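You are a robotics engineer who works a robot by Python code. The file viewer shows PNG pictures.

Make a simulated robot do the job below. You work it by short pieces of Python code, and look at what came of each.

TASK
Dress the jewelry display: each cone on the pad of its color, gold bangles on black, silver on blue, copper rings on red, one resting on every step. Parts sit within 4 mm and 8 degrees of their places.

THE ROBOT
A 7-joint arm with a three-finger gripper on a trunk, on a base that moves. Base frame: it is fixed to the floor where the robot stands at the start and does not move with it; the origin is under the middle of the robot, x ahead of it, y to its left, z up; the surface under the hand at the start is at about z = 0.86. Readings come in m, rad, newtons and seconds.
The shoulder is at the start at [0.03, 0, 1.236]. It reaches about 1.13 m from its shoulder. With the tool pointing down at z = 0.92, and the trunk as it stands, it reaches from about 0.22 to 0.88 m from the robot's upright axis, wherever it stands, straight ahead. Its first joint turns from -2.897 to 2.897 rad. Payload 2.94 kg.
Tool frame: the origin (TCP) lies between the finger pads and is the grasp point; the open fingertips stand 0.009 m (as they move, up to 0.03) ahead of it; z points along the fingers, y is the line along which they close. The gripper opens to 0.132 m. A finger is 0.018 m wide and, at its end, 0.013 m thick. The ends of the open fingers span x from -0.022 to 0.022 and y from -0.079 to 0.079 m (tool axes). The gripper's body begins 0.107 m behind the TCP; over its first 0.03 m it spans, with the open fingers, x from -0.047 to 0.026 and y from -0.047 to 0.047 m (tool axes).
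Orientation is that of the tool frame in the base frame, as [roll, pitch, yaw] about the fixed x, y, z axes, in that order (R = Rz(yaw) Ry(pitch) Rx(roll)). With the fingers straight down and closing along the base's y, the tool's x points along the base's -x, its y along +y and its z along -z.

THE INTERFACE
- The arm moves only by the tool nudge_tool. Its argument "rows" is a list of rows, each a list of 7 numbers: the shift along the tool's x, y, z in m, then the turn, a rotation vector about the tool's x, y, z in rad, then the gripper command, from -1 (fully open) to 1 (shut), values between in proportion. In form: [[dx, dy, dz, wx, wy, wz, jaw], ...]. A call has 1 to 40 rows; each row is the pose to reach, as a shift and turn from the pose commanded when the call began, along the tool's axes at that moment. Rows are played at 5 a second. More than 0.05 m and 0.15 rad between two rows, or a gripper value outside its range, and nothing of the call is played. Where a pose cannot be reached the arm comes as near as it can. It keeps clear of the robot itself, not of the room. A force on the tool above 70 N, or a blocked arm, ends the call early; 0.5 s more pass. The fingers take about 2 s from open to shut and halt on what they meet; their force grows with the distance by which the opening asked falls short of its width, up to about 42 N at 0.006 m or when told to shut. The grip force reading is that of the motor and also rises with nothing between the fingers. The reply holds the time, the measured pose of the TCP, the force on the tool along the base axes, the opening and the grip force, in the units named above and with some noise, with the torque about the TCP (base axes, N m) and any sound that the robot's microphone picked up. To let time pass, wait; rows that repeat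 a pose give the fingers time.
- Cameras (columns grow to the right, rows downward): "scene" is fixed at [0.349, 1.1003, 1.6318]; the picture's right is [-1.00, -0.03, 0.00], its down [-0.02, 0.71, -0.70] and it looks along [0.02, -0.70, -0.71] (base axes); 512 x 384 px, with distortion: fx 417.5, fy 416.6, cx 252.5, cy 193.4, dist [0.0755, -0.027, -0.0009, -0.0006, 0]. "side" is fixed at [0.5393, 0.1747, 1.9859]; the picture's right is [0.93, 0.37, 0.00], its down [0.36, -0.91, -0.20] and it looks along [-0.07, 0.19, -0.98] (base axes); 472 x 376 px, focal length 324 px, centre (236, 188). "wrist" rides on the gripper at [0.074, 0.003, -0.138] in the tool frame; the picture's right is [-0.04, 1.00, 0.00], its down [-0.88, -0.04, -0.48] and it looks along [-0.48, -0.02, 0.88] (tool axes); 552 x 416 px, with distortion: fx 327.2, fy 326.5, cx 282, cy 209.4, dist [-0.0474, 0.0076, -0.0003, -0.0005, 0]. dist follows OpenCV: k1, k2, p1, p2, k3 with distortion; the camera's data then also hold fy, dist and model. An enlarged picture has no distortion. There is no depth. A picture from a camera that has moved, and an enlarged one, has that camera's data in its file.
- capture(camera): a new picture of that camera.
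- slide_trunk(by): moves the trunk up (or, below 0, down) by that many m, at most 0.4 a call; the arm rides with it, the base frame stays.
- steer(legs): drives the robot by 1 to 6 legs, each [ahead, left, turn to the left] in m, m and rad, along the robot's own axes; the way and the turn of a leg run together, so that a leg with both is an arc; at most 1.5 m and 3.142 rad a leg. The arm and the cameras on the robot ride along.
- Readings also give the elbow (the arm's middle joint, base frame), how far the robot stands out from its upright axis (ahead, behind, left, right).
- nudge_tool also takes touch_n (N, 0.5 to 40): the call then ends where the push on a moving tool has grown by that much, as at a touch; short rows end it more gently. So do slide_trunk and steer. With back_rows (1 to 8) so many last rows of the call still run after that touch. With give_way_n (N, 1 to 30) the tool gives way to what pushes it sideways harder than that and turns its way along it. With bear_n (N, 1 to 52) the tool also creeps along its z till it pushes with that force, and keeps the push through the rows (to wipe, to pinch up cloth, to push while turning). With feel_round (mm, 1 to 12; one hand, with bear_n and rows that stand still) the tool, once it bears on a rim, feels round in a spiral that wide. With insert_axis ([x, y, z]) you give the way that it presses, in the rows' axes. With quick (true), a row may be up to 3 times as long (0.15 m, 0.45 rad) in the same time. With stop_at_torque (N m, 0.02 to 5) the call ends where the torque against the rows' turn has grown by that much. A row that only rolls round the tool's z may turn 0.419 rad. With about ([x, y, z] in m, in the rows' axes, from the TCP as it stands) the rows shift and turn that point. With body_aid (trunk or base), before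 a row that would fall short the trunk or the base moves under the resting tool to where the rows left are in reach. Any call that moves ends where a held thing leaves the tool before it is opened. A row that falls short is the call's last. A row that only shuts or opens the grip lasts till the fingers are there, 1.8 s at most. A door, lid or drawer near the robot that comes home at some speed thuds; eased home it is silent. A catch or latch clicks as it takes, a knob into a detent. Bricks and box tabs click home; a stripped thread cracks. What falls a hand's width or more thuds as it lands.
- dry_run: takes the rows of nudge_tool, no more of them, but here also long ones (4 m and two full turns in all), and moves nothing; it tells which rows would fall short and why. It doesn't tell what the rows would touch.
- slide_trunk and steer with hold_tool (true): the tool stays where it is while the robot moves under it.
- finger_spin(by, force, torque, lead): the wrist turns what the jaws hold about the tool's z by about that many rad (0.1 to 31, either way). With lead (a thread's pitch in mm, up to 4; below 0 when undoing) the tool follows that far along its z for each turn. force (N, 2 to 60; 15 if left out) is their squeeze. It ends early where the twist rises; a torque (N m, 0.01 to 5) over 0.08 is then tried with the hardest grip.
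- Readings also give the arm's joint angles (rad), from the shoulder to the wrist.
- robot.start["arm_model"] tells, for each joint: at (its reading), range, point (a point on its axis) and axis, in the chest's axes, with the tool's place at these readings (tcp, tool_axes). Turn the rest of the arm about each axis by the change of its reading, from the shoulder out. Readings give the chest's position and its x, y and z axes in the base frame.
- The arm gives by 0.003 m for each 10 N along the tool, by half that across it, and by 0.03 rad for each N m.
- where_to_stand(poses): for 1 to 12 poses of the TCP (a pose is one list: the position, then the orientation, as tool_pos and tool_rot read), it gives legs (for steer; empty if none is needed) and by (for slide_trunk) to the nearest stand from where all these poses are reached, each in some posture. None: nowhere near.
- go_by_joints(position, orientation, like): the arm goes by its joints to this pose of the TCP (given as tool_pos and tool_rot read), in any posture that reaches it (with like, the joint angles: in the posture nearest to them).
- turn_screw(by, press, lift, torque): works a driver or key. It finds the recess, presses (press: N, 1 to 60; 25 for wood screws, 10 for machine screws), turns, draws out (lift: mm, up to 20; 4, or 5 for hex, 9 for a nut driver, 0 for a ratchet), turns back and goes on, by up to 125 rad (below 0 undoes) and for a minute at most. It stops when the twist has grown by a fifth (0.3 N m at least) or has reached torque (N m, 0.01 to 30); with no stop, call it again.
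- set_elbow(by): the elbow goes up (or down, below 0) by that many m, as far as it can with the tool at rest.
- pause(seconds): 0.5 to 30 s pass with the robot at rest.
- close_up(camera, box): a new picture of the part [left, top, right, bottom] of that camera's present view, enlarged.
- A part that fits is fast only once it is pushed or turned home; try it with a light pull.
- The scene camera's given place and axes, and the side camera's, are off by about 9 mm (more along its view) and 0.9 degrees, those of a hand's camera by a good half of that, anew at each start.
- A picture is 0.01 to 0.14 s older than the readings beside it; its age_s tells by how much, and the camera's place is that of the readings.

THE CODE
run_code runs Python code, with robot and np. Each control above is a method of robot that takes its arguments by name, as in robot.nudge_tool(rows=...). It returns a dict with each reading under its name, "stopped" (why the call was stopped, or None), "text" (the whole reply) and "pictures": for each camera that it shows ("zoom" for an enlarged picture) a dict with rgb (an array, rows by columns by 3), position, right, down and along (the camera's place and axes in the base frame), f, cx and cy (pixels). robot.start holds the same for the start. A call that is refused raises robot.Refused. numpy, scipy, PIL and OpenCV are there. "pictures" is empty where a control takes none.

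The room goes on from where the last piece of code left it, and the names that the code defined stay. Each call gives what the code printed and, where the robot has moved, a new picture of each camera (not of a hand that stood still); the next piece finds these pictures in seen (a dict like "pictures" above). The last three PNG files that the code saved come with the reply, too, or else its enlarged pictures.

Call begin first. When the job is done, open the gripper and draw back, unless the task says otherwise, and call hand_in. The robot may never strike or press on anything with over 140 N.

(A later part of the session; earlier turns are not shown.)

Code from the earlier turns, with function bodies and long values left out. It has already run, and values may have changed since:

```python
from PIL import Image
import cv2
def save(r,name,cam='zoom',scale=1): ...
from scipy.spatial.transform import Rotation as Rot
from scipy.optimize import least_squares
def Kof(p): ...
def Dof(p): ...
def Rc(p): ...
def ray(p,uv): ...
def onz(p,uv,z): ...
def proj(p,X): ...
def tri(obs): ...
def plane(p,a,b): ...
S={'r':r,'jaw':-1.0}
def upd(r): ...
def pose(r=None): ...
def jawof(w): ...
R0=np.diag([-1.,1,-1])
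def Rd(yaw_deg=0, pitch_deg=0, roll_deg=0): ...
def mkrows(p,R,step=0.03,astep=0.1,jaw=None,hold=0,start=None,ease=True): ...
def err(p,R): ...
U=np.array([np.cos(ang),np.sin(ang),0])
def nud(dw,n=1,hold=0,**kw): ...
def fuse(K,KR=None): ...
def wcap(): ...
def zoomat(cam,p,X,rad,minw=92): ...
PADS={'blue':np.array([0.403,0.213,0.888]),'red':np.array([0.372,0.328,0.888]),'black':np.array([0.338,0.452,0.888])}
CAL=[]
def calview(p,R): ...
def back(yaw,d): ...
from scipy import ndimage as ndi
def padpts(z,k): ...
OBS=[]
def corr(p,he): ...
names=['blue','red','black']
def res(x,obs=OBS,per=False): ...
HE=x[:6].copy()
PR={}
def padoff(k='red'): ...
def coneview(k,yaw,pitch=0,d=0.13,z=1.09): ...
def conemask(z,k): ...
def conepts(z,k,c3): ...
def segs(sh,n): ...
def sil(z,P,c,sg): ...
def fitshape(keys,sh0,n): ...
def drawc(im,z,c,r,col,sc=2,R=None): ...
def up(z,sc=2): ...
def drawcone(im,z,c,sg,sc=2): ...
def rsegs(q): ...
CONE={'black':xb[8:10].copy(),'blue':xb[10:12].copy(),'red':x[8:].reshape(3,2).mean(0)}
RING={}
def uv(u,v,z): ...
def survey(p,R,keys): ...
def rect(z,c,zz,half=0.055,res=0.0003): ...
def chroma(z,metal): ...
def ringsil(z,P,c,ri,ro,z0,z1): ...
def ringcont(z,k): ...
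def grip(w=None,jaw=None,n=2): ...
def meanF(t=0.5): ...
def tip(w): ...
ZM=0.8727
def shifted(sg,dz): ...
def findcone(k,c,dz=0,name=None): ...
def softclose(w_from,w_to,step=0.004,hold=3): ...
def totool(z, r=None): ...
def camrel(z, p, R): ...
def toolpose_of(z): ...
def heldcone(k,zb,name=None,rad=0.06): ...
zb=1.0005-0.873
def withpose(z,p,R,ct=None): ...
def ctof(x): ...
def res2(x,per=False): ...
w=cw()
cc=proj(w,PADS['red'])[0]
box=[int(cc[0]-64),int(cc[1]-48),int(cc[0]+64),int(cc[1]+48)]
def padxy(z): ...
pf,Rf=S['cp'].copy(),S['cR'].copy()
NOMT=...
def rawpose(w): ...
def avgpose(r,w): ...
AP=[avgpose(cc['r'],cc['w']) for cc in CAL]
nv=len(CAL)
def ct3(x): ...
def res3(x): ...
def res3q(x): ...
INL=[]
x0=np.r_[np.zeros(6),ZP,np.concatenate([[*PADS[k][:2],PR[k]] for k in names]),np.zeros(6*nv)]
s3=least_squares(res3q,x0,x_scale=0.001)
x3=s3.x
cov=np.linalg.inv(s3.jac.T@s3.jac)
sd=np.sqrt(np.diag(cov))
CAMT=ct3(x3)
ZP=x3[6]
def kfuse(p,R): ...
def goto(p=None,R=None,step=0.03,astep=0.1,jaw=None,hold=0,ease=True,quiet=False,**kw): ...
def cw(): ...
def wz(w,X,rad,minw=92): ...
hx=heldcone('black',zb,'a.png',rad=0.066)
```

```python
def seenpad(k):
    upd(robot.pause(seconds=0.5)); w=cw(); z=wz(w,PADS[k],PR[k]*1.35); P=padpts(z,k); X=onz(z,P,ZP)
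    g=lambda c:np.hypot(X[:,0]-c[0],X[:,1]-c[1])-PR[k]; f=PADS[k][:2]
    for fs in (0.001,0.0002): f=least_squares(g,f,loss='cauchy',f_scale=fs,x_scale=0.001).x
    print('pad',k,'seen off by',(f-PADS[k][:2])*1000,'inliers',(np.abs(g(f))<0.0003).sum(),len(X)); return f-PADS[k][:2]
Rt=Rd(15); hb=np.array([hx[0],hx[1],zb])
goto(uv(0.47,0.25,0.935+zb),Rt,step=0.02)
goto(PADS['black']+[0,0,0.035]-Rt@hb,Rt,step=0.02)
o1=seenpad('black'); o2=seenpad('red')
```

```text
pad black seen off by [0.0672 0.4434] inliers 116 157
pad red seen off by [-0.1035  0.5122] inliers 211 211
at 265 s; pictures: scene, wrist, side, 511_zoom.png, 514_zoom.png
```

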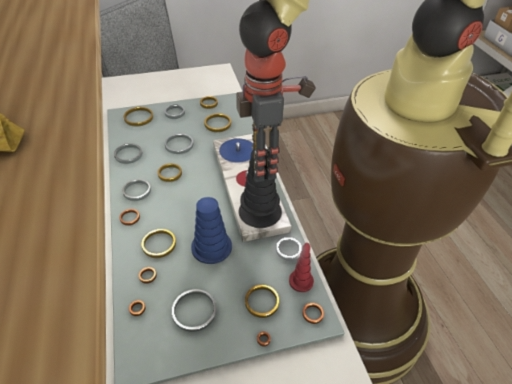

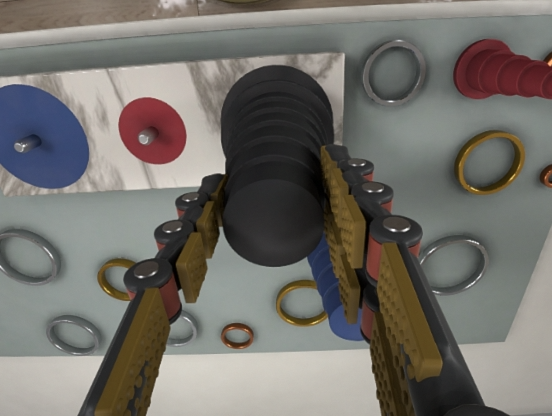

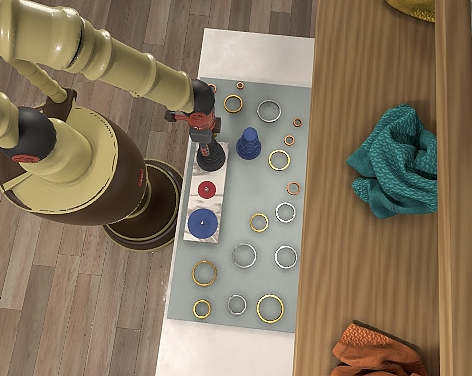

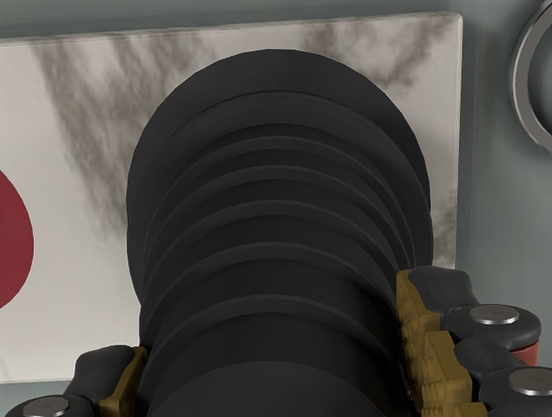

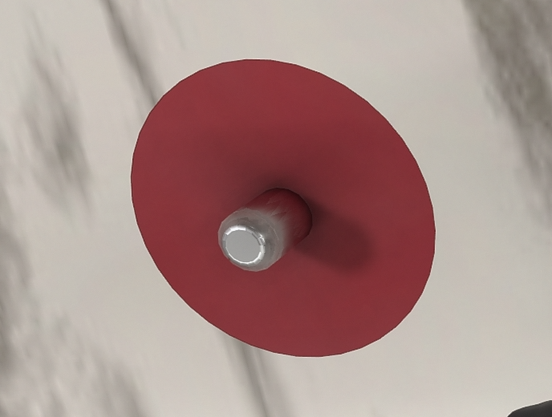

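```python
tgt=PADS['black']+np.r_[o1,0]-Rt@hb
goto(tgt+[0,0,0.030],Rt)
r=goto(tgt+[0,0,-0.003],Rt,step=0.002,ease=False,touch_n=4)
print('base above pad (mm)',(S['cp'][2]-tgt[2])*1000,meanF(),S['r']['wrist_torque'])
save(robot.close_up(camera='scene',box=[215,170,305,238]),'b.png',scale=2)
```

```text
STOPPED: stopped in row 17: the force on the tool changed by as much as was ask [0.3329, 0.4408, 1.0242] [-0.5, 0.6, -0.7]
base above pad (mm) 1.4151229738903481 [ 0.35 -0.29 -0.7 ] [-0.03, -0.02, -0.02]
at 270 s; pictures: scene, wrist, side, b.png
```

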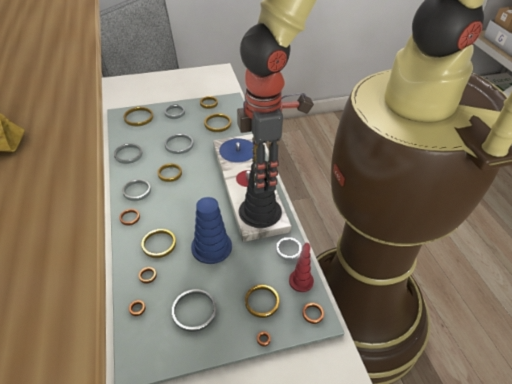

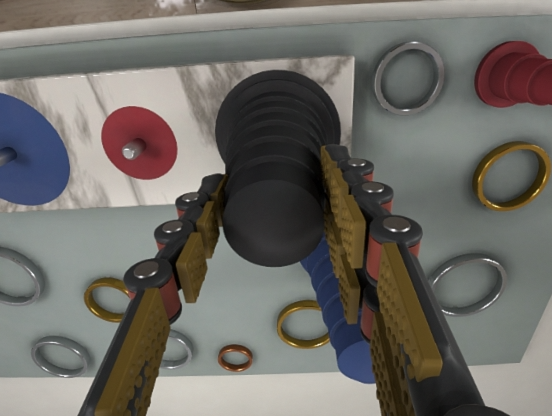

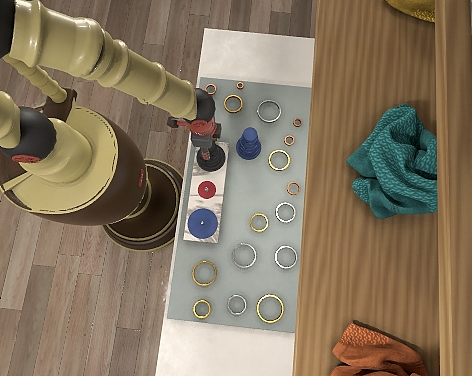

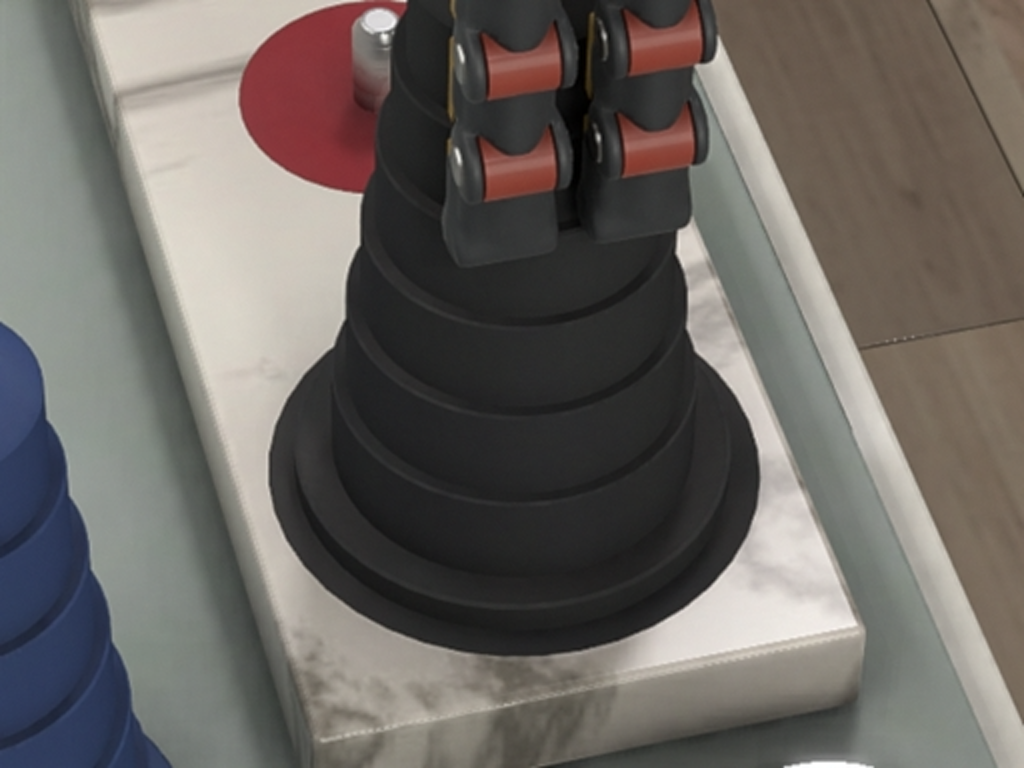

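```python
goto(S['cp']+[0,0,-0.001]); print(meanF())
goto(S['cp']+[0,0,0.0006])
r=softclose(0.048,0.072,step=0.006,hold=1); print(r['grip_width'],meanF())
goto(S['cp']+[0,0,0.065],step=0.015)
CONE['black']=PADS['black'][:2].copy()
goto(np.r_[CONE['blue'],1.085]-0.04*U,Rd(15))
goto(np.r_[CONE['blue'],1.065]-0.03*U,Rd(15))
c=findcone('blue',CONE['blue'],name='a.png'); print(np.r_[c,0]@U)
```

```text
[ 0.57 -1.08  1.33]
0.0715 [-0.02  0.71  0.03]
blue at [0.4413 0.5285] moved [1.1948 0.4585] inliers 0.69
0.5664682444891094
at 280 s; pictures: scene, wrist, side, a.png
```

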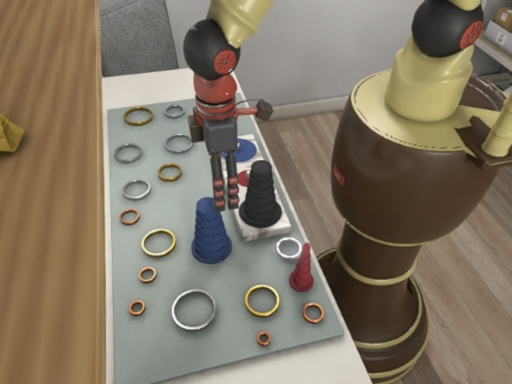

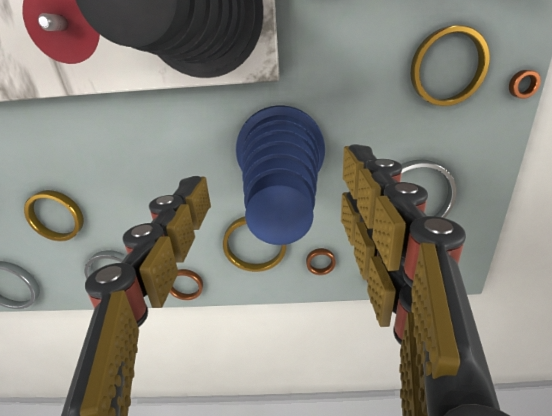

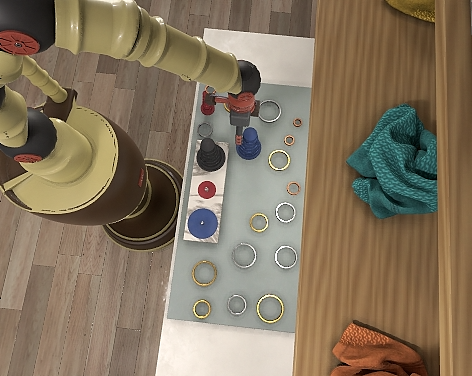

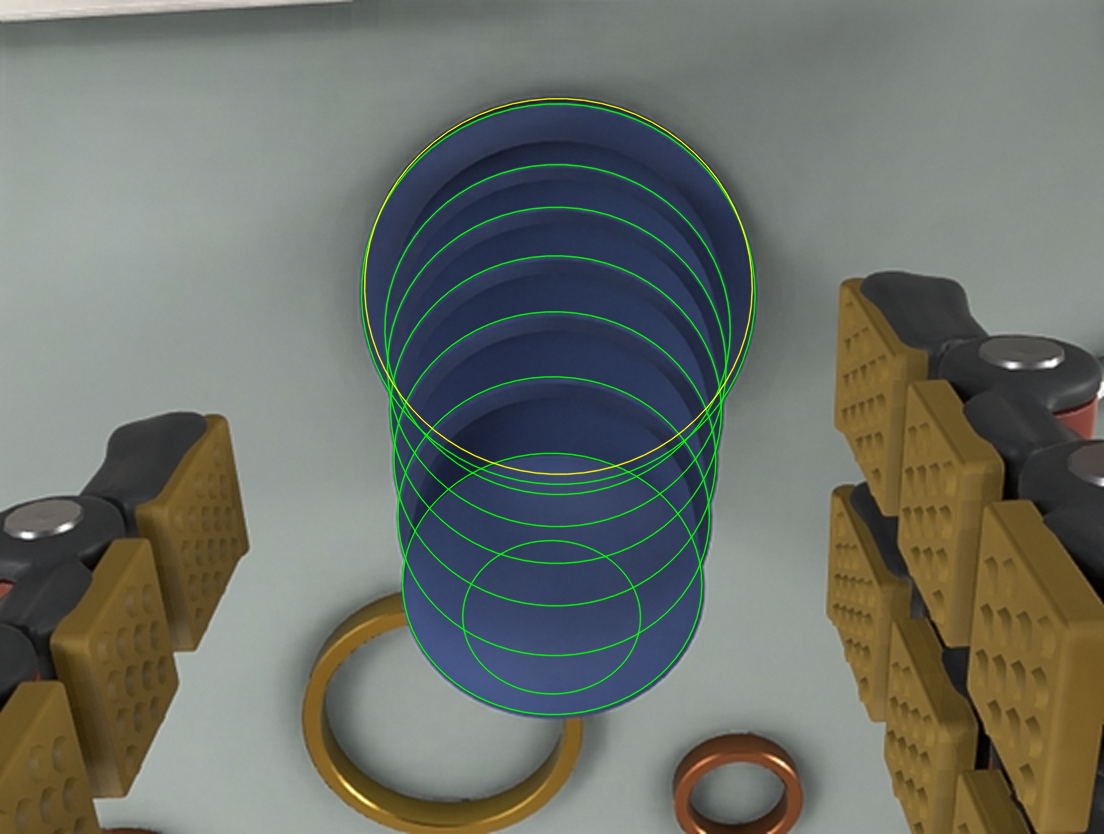

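```python
CONE['blue']=c
goto(np.r_[c,1.03],Rd(15),jaw=jawof(0.07))
r=goto(np.r_[c,0.9995],Rd(15),step=0.01,touch_n=4)
r=softclose(0.07,0.042); print(r['grip_width'],r['finger_force'],meanF())
zb=S['cp'][2]-0.8733
r=goto(S['cp']+[0,0,0.03],step=0.008); print(meanF(),S['r']['grip_width'])
goto(uv(0.568,0.20,0.925+zb),Rd(15),step=0.02)
hx=heldcone('blue',zb,'a.png',rad=0.066)
Rt=Rd(15); hb=np.array([hx[0],hx[1],zb])
goto(uv(0.55,0.11,0.932+zb),Rt,step=0.02)
goto(PADS['blue']+[0,0,0.036]-Rt@hb,Rt,step=0.02)
o1=seenpad('blue'); o2=seenpad('red')
```

```text
0.0495 40.7 [-0.14  0.26 -0.37]
[-0.06  0.01 -2.05] 0.0495
base in tool (mm) [-0.1378 -0.2314] tilt deg [-0.1131  0.8985] inliers 0.67
pad blue seen off by [ 0.3895 -0.179 ] inliers 97 137
pad red seen off by [ 0.3653 -0.1723] inliers 212 212
at 298 s; pictures: scene, wrist, side, a.png
```

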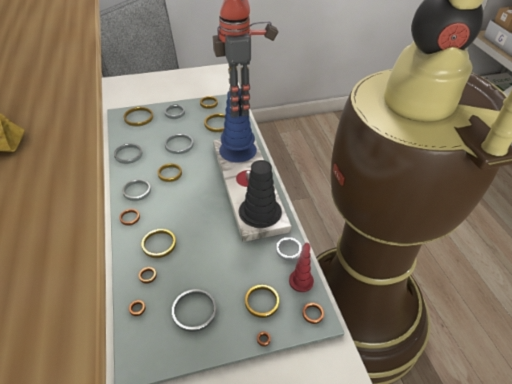

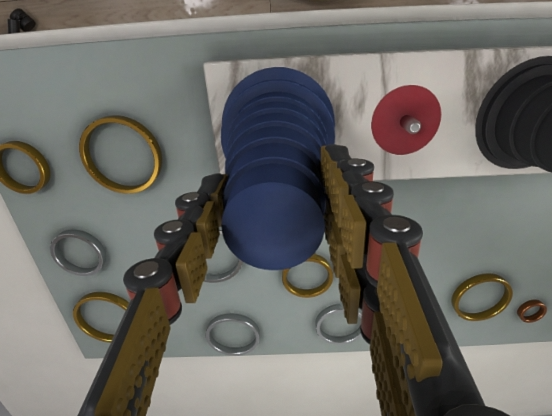

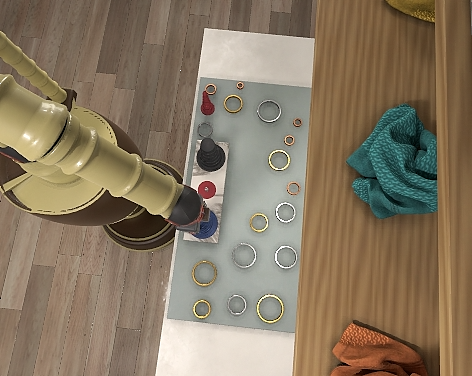

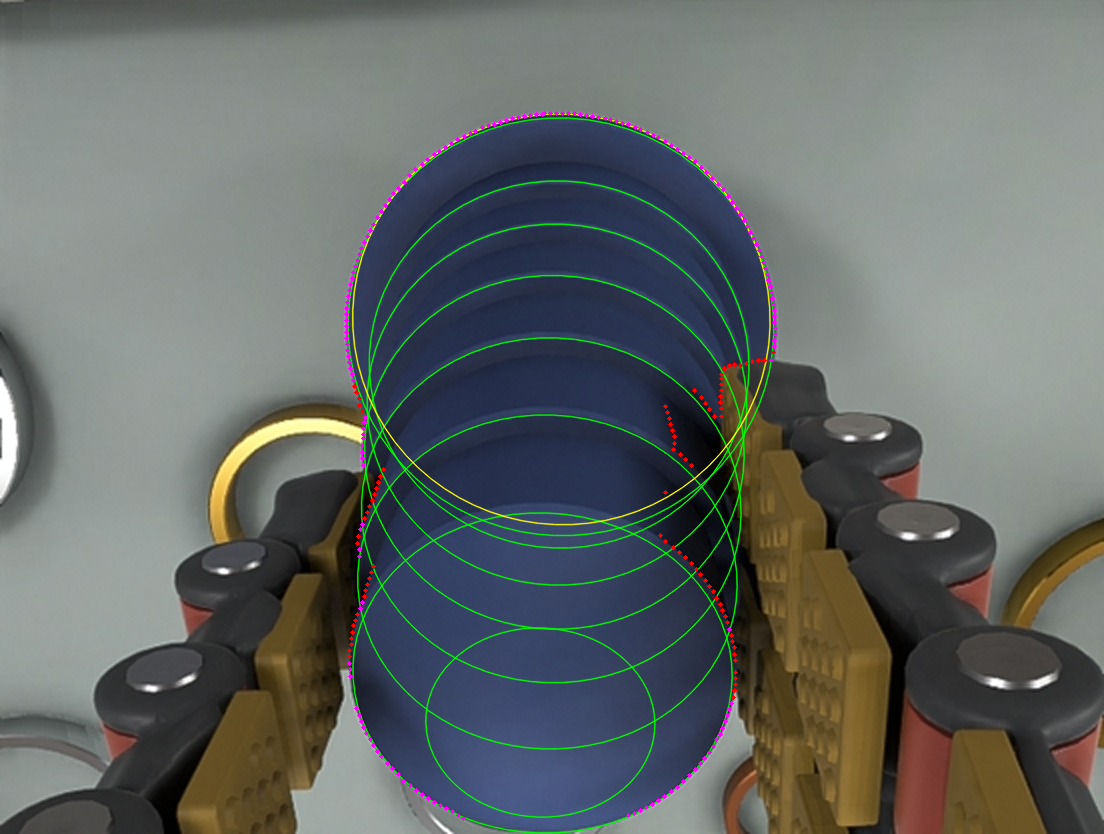

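```python
tgt=PADS['blue']+np.r_[o1,0]-Rt@hb
goto(tgt+[0,0,0.030],Rt)
r=goto(tgt+[0,0,-0.003],Rt,step=0.002,ease=False,touch_n=4)
print('base above pad (mm)',(S['cp'][2]-tgt[2])*1000,meanF(),S['r']['wrist_torque'])
if S['cp'][2]-tgt[2]<0.003:
    goto(S['cp']+[0,0,-0.001]); print(meanF()); goto(S['cp']+[0,0,0.0006])
    r=softclose(0.048,0.072,step=0.006,hold=1); print(r['grip_width'],meanF())
    goto(S['cp']+[0,0,0.075],step=0.015)
    CONE['blue']=PADS['blue'][:2].copy()
save(robot.close_up(camera='scene',box=[195,85,305,168]),'b.png',scale=2)
```

```text
STOPPED: stopped in row 17: the force on the tool changed by as much as was ask [0.3957, 0.219, 1.0226] [0.8, -0.4, -1.8]
base above pad (mm) 1.5106170607452896 [ 0.52 -1.08 -1.8 ] [-0.13, -0.09, -0.03]
[-0.35 -1.27  1.29]
0.0721 [-0.18 -0.02 -0.29]
at 309 s; pictures: scene, wrist, side, b.png
```

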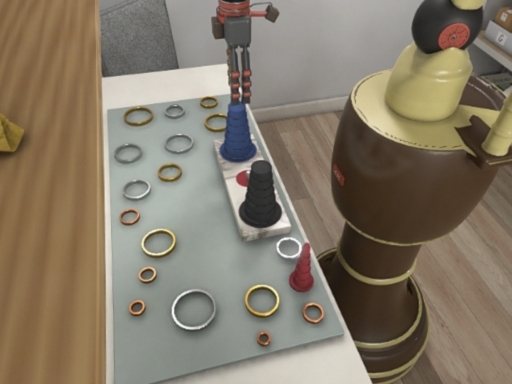

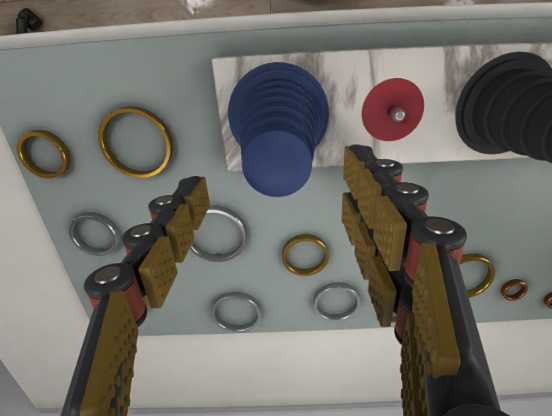

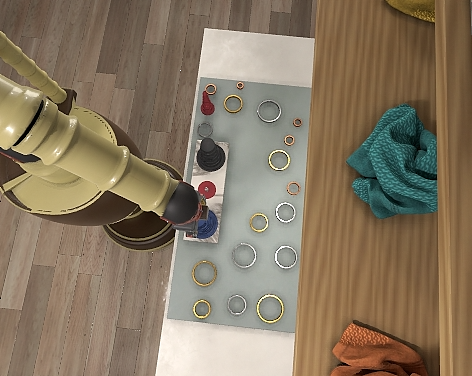

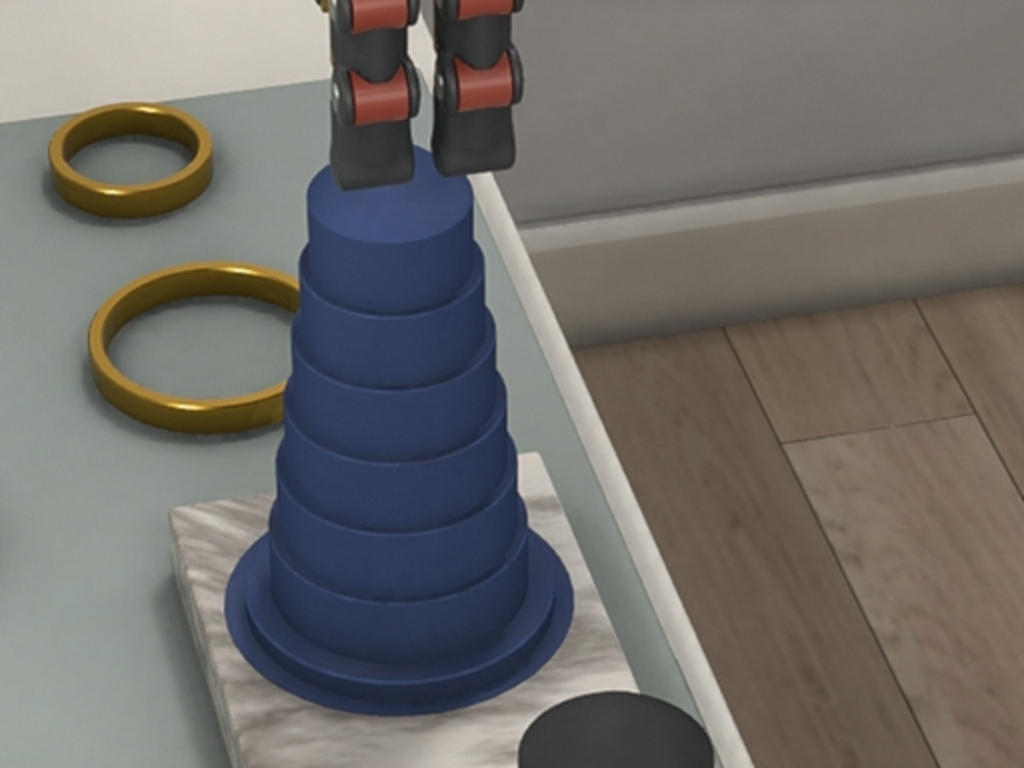

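```python
goto(S['cp']+[0,0,0.015])
goto(np.r_[CONE['red'],1.11]-0.03*U,Rd(15),jaw=jawof(0.05))
goto(np.r_[CONE['red'],1.05]-0.03*U,Rd(15))
c=findcone('red',CONE['red'],name='a.png')
```

```text
red at [0.2479 0.6123] moved [-0.8071 -0.5054] inliers 0.98
at 317 s; pictures: scene, wrist, side, a.png
```

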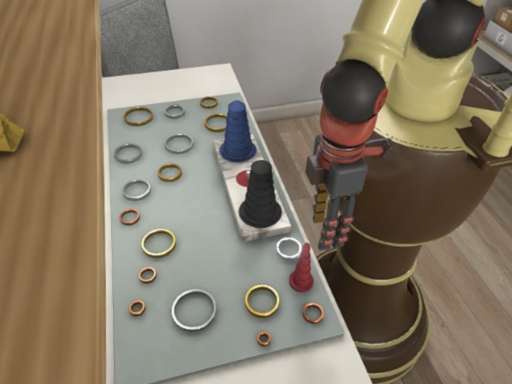

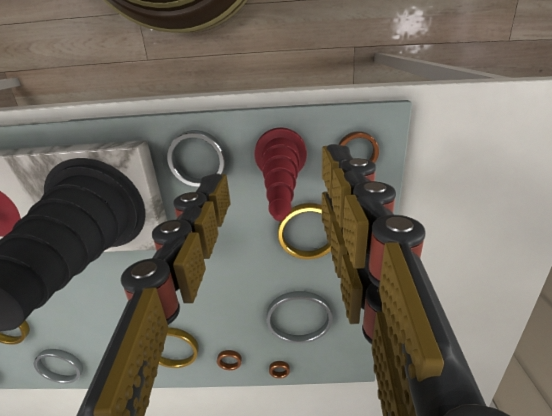

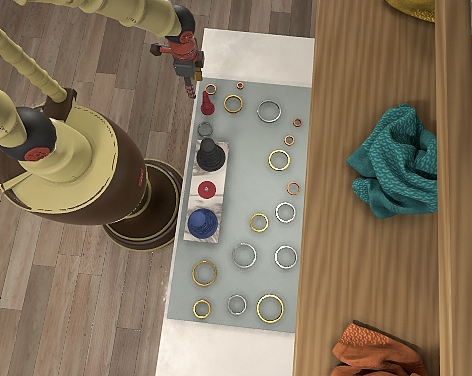

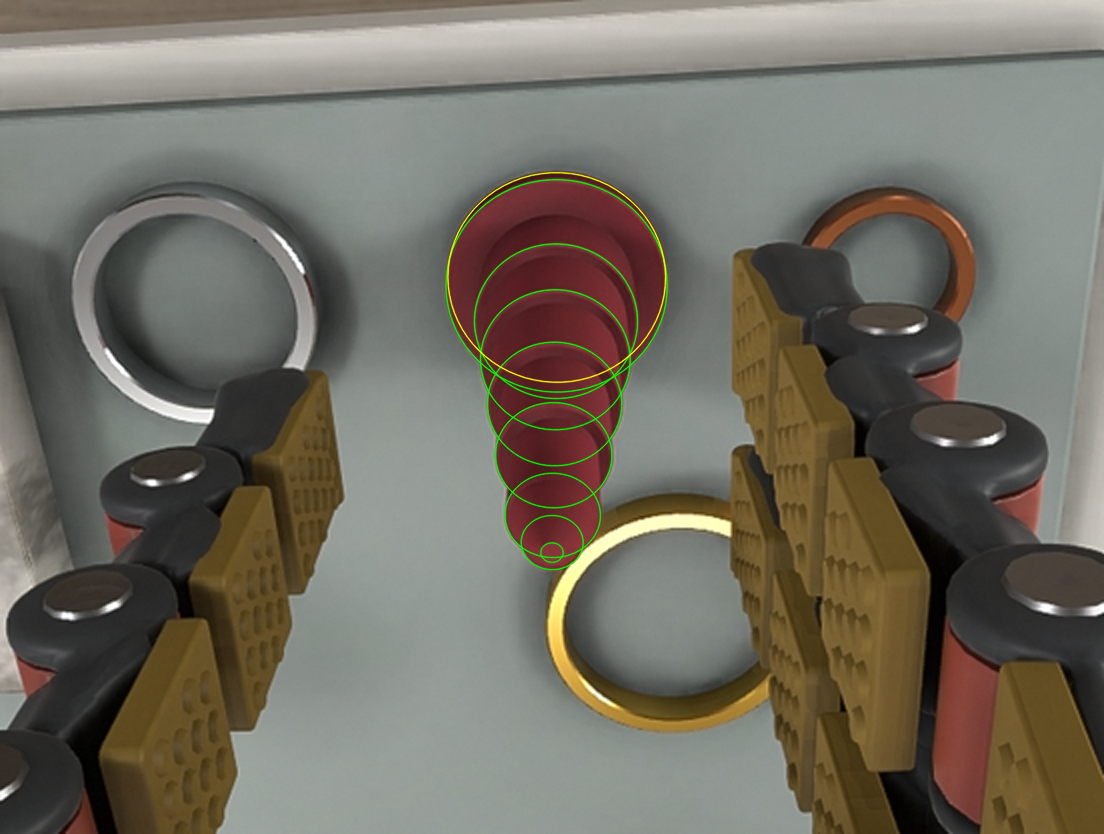

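```python
CONE['red']=c
goto(np.r_[c,1.035],Rd(15),jaw=jawof(0.045))
r=goto(np.r_[c,0.9555],Rd(15),step=0.01,touch_n=4)
r=softclose(0.045,0.018,step=0.003); print(r['grip_width'],r['finger_force'],meanF())
zb=S['cp'][2]-0.8725
r=goto(S['cp']+[0,0,0.04],step=0.008); print(meanF(),S['r']['grip_width'])
goto(uv(0.57,0.48,0.925+zb),Rd(15),step=0.02)
goto(uv(0.57,0.24,0.932+zb),Rd(15),step=0.025)
hx=heldcone('red',zb,'a.png',rad=0.06)
Rt=Rd(15); hb=np.array([hx[0],hx[1],zb])
```

```text
0.0251 38.8 [-0.08 -0.1   0.09]
[-0.29  0.23 -0.1 ] 0.0251
base in tool (mm) [-1.1502 -0.1134] tilt deg [0.0045 0.1022] inliers 0.6
at 334 s; pictures: scene, wrist, side, a.png
```

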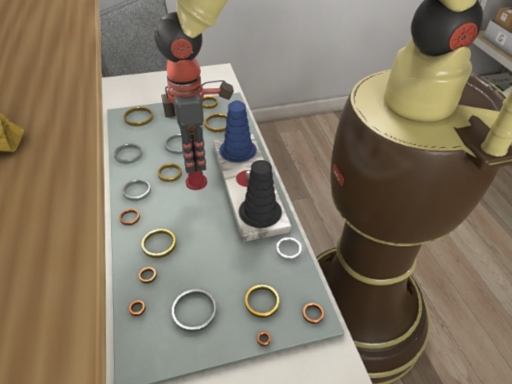

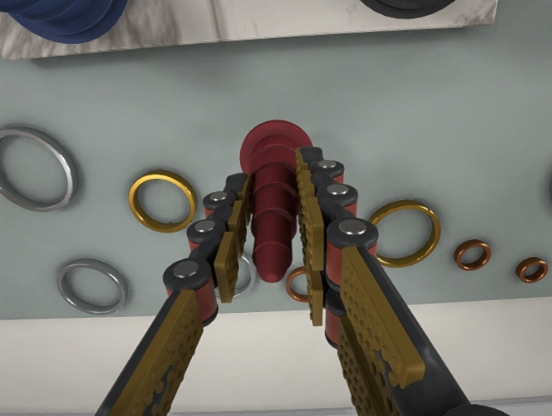

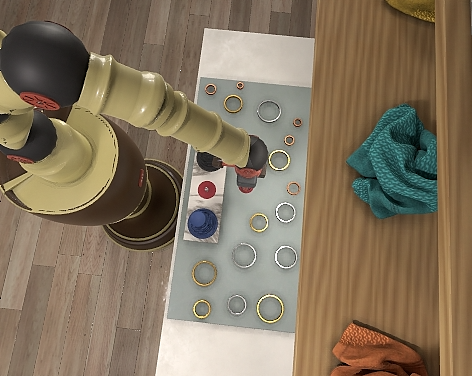

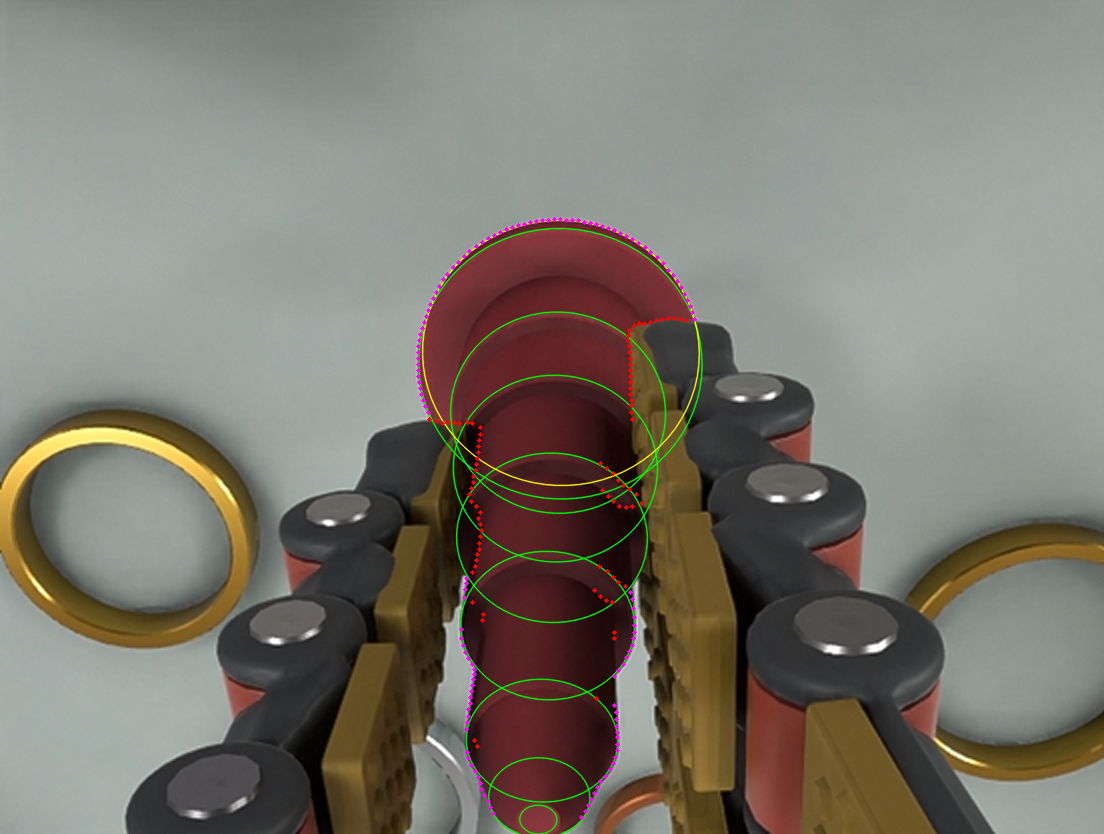

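```python
goto(PADS['red']+[0,0,0.037]-Rt@hb+0.07*U,Rt,step=0.02)
o0=seenpad('red')
goto(PADS['red']+[0,0,0.036]-Rt@hb,Rt,step=0.015)
o1=seenpad('red')
if np.linalg.norm(o1-o0)<0.0015:
    tgt=PADS['red']+np.r_[(o1+o0)/2,0]-Rt@hb
    goto(tgt+[0,0,0.030],Rt)
    r=goto(tgt+[0,0,-0.003],Rt,step=0.002,ease=False,touch_n=3)
    print('base above pad (mm)',(S['cp'][2]-tgt[2])*1000,meanF(),S['r']['wrist_torque'])
w=cw(); save(wz(w,PADS['red'],0.05),'a.png',scale=2)
```

```text
pad red seen off by [0.4284 0.3629] inliers 177 177
pad red seen off by [-0.0817 -0.1855] inliers 126 145
STOPPED: stopped in row 17: the force on the tool changed by as much as was ask [0.3635, 0.3292, 0.9805] [1.0, 0.5, 1.1]
base above pad (mm) 2.039443239172045 [0.22 0.27 0.61] [0.01, 0.01, 0.04]
at 344 s; pictures: scene, wrist, side, a.png
```

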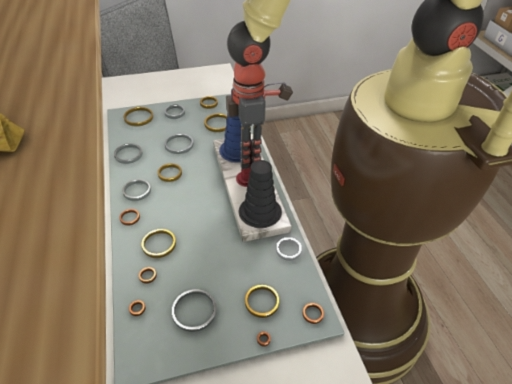

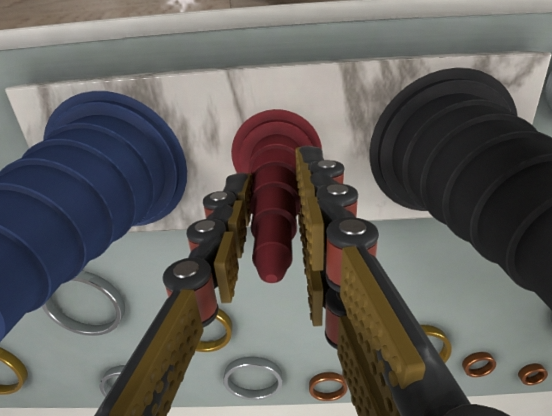

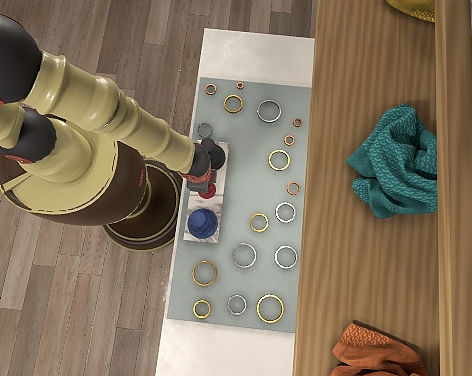

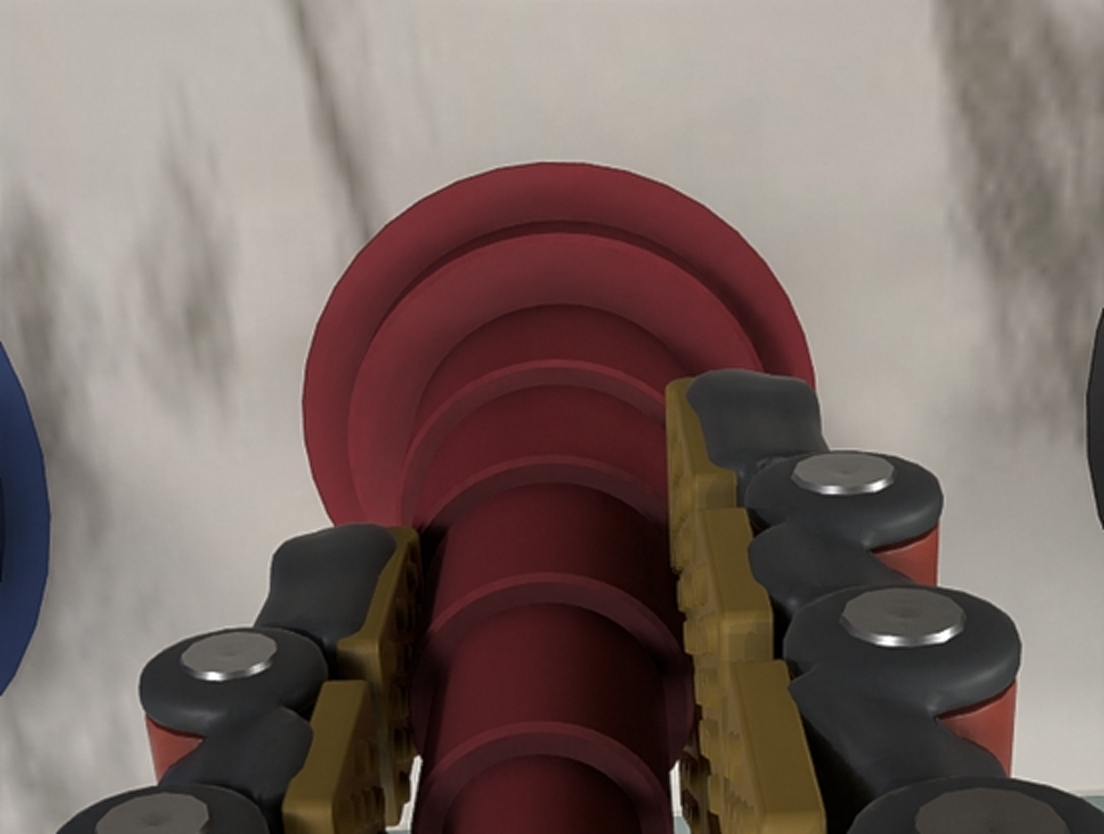

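```python
goto(S['cp']+[0,0,-0.001]); print(meanF()); goto(S['cp']+[0,0,0.0008])
r=softclose(0.024,0.045,step=0.005,hold=1); print(r['grip_width'],meanF())
goto(S['cp']+[0,0,0.08],step=0.015)
CONE['red']=PADS['red'][:2].copy()
ZPAD=0.8962
def edgepts(z,circs,rng_mm=1.5,mask=None,minmag=4,feat=None):
    # circs: list of (centre3, radius, R(3x3 or None), angles, polarity); looks for the strongest edge along each normal
    im=cv2.GaussianBlur(z['rgb'].astype(np.float32),(0,0),0.8); H,W=im.shape[:2]; out=[]
    for ci,(c,r,R,a,pol) in enumerate(circs):
        e=np.c_[np.cos(a),np.sin(a),0*a]
        if R is not None: e=e@R.T
        t=np.linspace(-rng_mm,rng_mm,41)/1000
        X=c+e[:,None,:]*(r+t)[None,:,None]; q=proj(z,X.reshape(-1,3)).reshape(len(a),len(t),2)
        ok=(q[...,0].min(1)>2)&(q[...,0].max(1)<W-3)&(q[...,1].min(1)>2)&(q[...,1].max(1)<H-3)
        if mask is not None: ok&=~(ndi.map_coordinates(mask.astype(np.float32),[q[...,1],q[...,0]],order=0).max(1)>0)
        v=np.stack([ndi.map_coordinates(im[...,k],[q[...,1],q[...,0]],order=1) for k in range(3)],-1)
        px=np.linalg.norm(q[:,1]-q[:,0],axis=1)[:,None]
        g=np.gradient(v,axis=1)/px[...,None]
        d=np.linalg.norm(g,axis=2) if pol==0 else np.clip(pol*g.sum(2)/1.73,0,None)
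        for j in np.where(ok)[0]:
            m=d[j].argmax()
            if m<2 or m>len(t)-3 or d[j,m]<minmag: continue
            lo=m;hi=m
            while lo>0 and d[j,lo-1]>0.6*d[j,m]: lo-=1
            while hi<len(t)-1 and d[j,hi+1]>0.6*d[j,m]: hi+=1
            wgt=d[j,lo:hi+1]-0.55*d[j,m]; out.append((ci,*((q[j,lo:hi+1]*wgt[:,None]).sum(0)/wgt.sum())))
    return np.array(out).reshape(-1,3)
def fingermask(z,w,grow=0.0012):
    # where the fingers hide the scene (z: picture with the tool pose known through the mount)
    zt=totool(z); m=np.zeros(z['rgb'].shape[:2],np.uint8); tp=tip(w)
    for sg,x0,x1 in ((-1,-0.009,0.009),(1,-0.022,-0.004),(1,0.004,0.022)):
        for (za,zb_,th) in ((tp-0.02,tp,0.013),(tp-0.10,tp-0.018,0.022)):
            B=np.array([[x,sg*y,zz] for x in (x0-grow,x1+grow) for y in (w/2-grow,w/2+th+grow) for zz in (za,zb_+grow)])
            cv2.fillConvexPoly(m,cv2.convexHull(np.round(proj(zt,B)).astype(np.int32)),1)
    return m>0
def ringcircs(z,c,rg,z0):
    # true outlines of a level ring: c centre xy, z0 underside
    d=z['position'][:2]-c; a0=np.arctan2(d[1],d[0]); A=np.radians
    near=a0+A(np.linspace(-80,80,70)); far=near+np.pi; top=np.r_[c,z0+rg['h']]; bot=np.r_[c,z0]
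    return [(top,rg['ro']-0.0001,None,far,0),(top,rg['ri'],None,near,0),(bot,rg['ro']-0.0001,None,near,0),(bot,rg['ri'],None,far,0)]
def circres(z,E,circs):
    out=np.zeros(len(E))
    for ci,(c,r,R,a,pol) in enumerate(circs):
        m=E[:,0]==ci
        if m.any(): X=onz(z,E[m,1:],c[2]); out[m]=np.hypot(X[:,0]-c[0],X[:,1]-c[1])-r
    return out*1000
def fitring(z,c,rg,z0,mask=None,rngs=(3.0,1.5,0.8),use=(0,1,2,3)):
    x=np.array(c,float)
    for rng in rngs:
        E=edgepts(z,ringcircs(z,x,rg,z0),rng,mask,minmag=2); E=E[np.isin(E[:,0],use)]
        f=lambda q:circres(z,E,ringcircs(z,q,rg,z0))
        x=least_squares(f,x,loss='cauchy',f_scale=rng/4,x_scale=0.001).x
    e=f(x); return x,E,e
def showfit(z,E,e,circs,name,im=None):
    im=up(z) if im is None else im
    for q,ee in zip(E[:,1:],e): cv2.circle(im,(int(round(q[0]*2+0.5)),int(round(q[1]*2+0.5))),2,(0,255,0) if abs(ee)<0.3 else (255,0,0),-1)
    if name: Image.fromarray(im).save(name)
    return im
def findring(k,name=None):
    rg=RING[k]; upd(robot.pause(seconds=0.5)); w=cw(); z=wz(w,np.r_[rg['c'],ZM+0.005],rg['ro']*1.25)
    x,E,e=fitring(z,rg['c'],rg,ZM,fingermask(z,S['r']['grip_width']),use=(0,1) if k[0]=='s' else (0,1,2,3))
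    print(k,'at',x,'moved',np.round((x-rg['c'])*1000,2),'inliers',(np.abs(e)<0.3).sum(),'/',len(e),'bias',[round(float(np.median(e[E[:,0]==i])),2) for i in range(4) if (E[:,0]==i).any()])
    showfit(z,E,e,None,name); return x
goto(uv(0.56,0.20,1.06),Rd(15),jaw=jawof(0.097))
goto(uv(0.57,-0.10,1.0),Rd(15))
goto(np.r_[RING['g_a']['c'],0.95]-0.02*U,Rd(15))
c=findring('g_a','a.png')
```

```text
[ 0.44 -0.08  4.14]
0.0449 [ 0.05 -0.14  0.08]
g_a at [0.7007 0.0461] moved [1.92 2.49] inliers 228 / 270 bias [-0.14, 0.1, -0.07, 0.18]
at 358 s; pictures: scene, wrist, side, a.png
```

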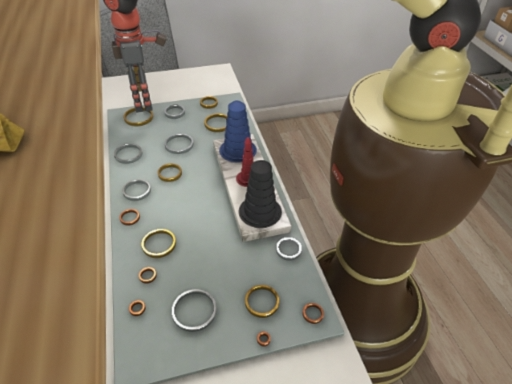

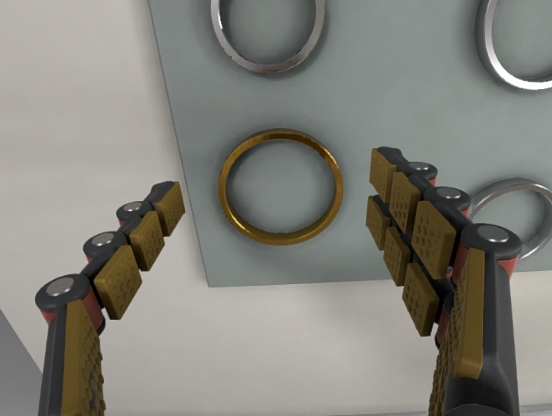

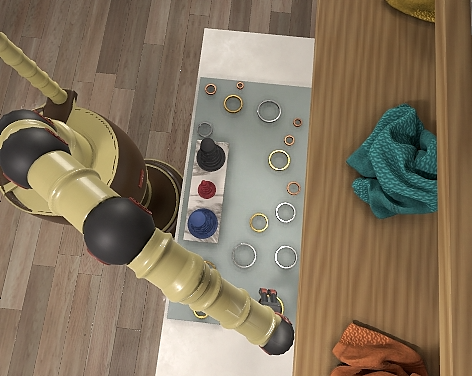

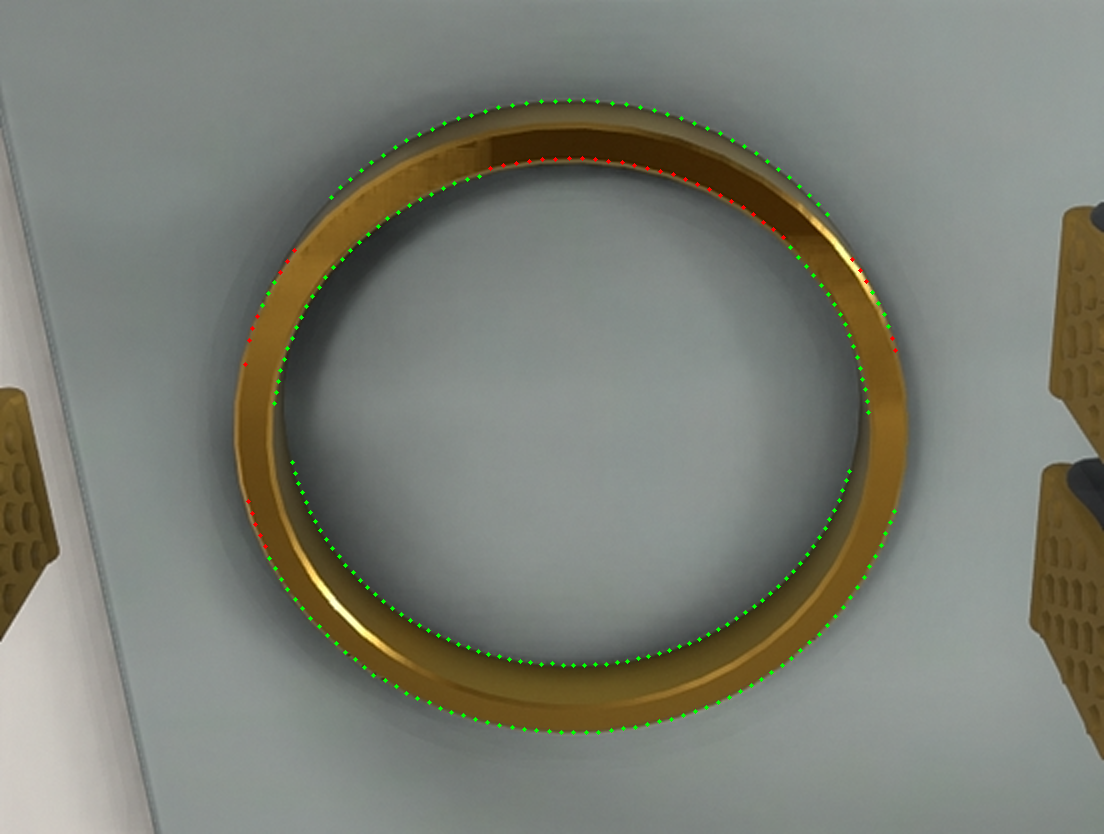

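```python
HELD={}
def pickring(k,c,yaw=15,clear=0.0015,margin=0.012,squeeze=0.0065):
    rg=RING[k]; od=2*rg['ro']; wo=od+margin; R=Rd(yaw); rg['c']=np.array(c)
    goto(np.r_[c,ZM+tip(wo)+0.018],R,jaw=jawof(wo),step=0.02)
    r=goto(np.r_[c,ZM+tip(wo)-0.005],R,step=0.0025,ease=False,touch_n=2.5,quiet=True)
    zt=S['cp'][2]; dz=zt-(ZM+tip(wo)); print('touch',bool(r['stopped']),'mat height off by (mm)',round(dz*1000,2))
    if not r['stopped'] or abs(dz)>0.0035: raise RuntimeError('unexpected touch height')
    zg=ZM+dz+max(tip(od),tip(wo))+clear
    goto(np.r_[c,zg],R)
    r=softclose(wo,od-squeeze,step=0.003,hold=3); w=r['grip_width']; print('grip',w,r['finger_force'],'expected',round(od,4))
    if abs(w-od)>0.003: raise RuntimeError('unexpected grip width')
    HELD.clear(); HELD.update(k=k,zb=zg-(ZM+dz),w=w,xy=np.zeros(2))
    goto(S['cp']+[0,0,0.035],step=0.01)
def heldring(name=None,rngs=(2.5,1.2,0.7),use=None):
    k=HELD['k']; rg=RING[k]; upd(robot.pause(seconds=0.5)); w=cw()
    z=wz(w,S['cp']+S['cR']@[0,0,HELD['zb']-0.005],rg['ro']*1.25)
    zl=camrel(totool(z),np.zeros(3),R0)     # frame: tool turned so that z is up
    use=use or (0,1,2,3)
    x,E,e=fitring(zl,HELD['xy'],rg,-HELD['zb'],fingermask(z,HELD['w']),rngs,use)
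    HELD['xy']=x; circs=ringcircs(zl,x,rg,-HELD['zb'])
    print(k,'in hand (mm; x away from camera, y)',np.round(x*1000,2),'inliers',(np.abs(e)<0.3).sum(),'/',len(e),'bias',[round(float(np.median(e[E[:,0]==i])),2) for i in range(4) if (E[:,0]==i).any()],'width',S['r']['grip_width'])
    showfit(z,E,e,None,name); return x
pickring('g_a',c,clear=0.003)
heldring('a.png')
```

```text
touch True mat height off by (mm) -1.91
grip 0.0828 25.0 expected 0.0846
g_a in hand (mm; x away from camera, y) [ 0.45 -0.38] inliers 142 / 248 bias [-0.4, 0.45, -0.1, 0.1] width 0.0828
at 368 s; pictures: scene, wrist, side, a.png
```

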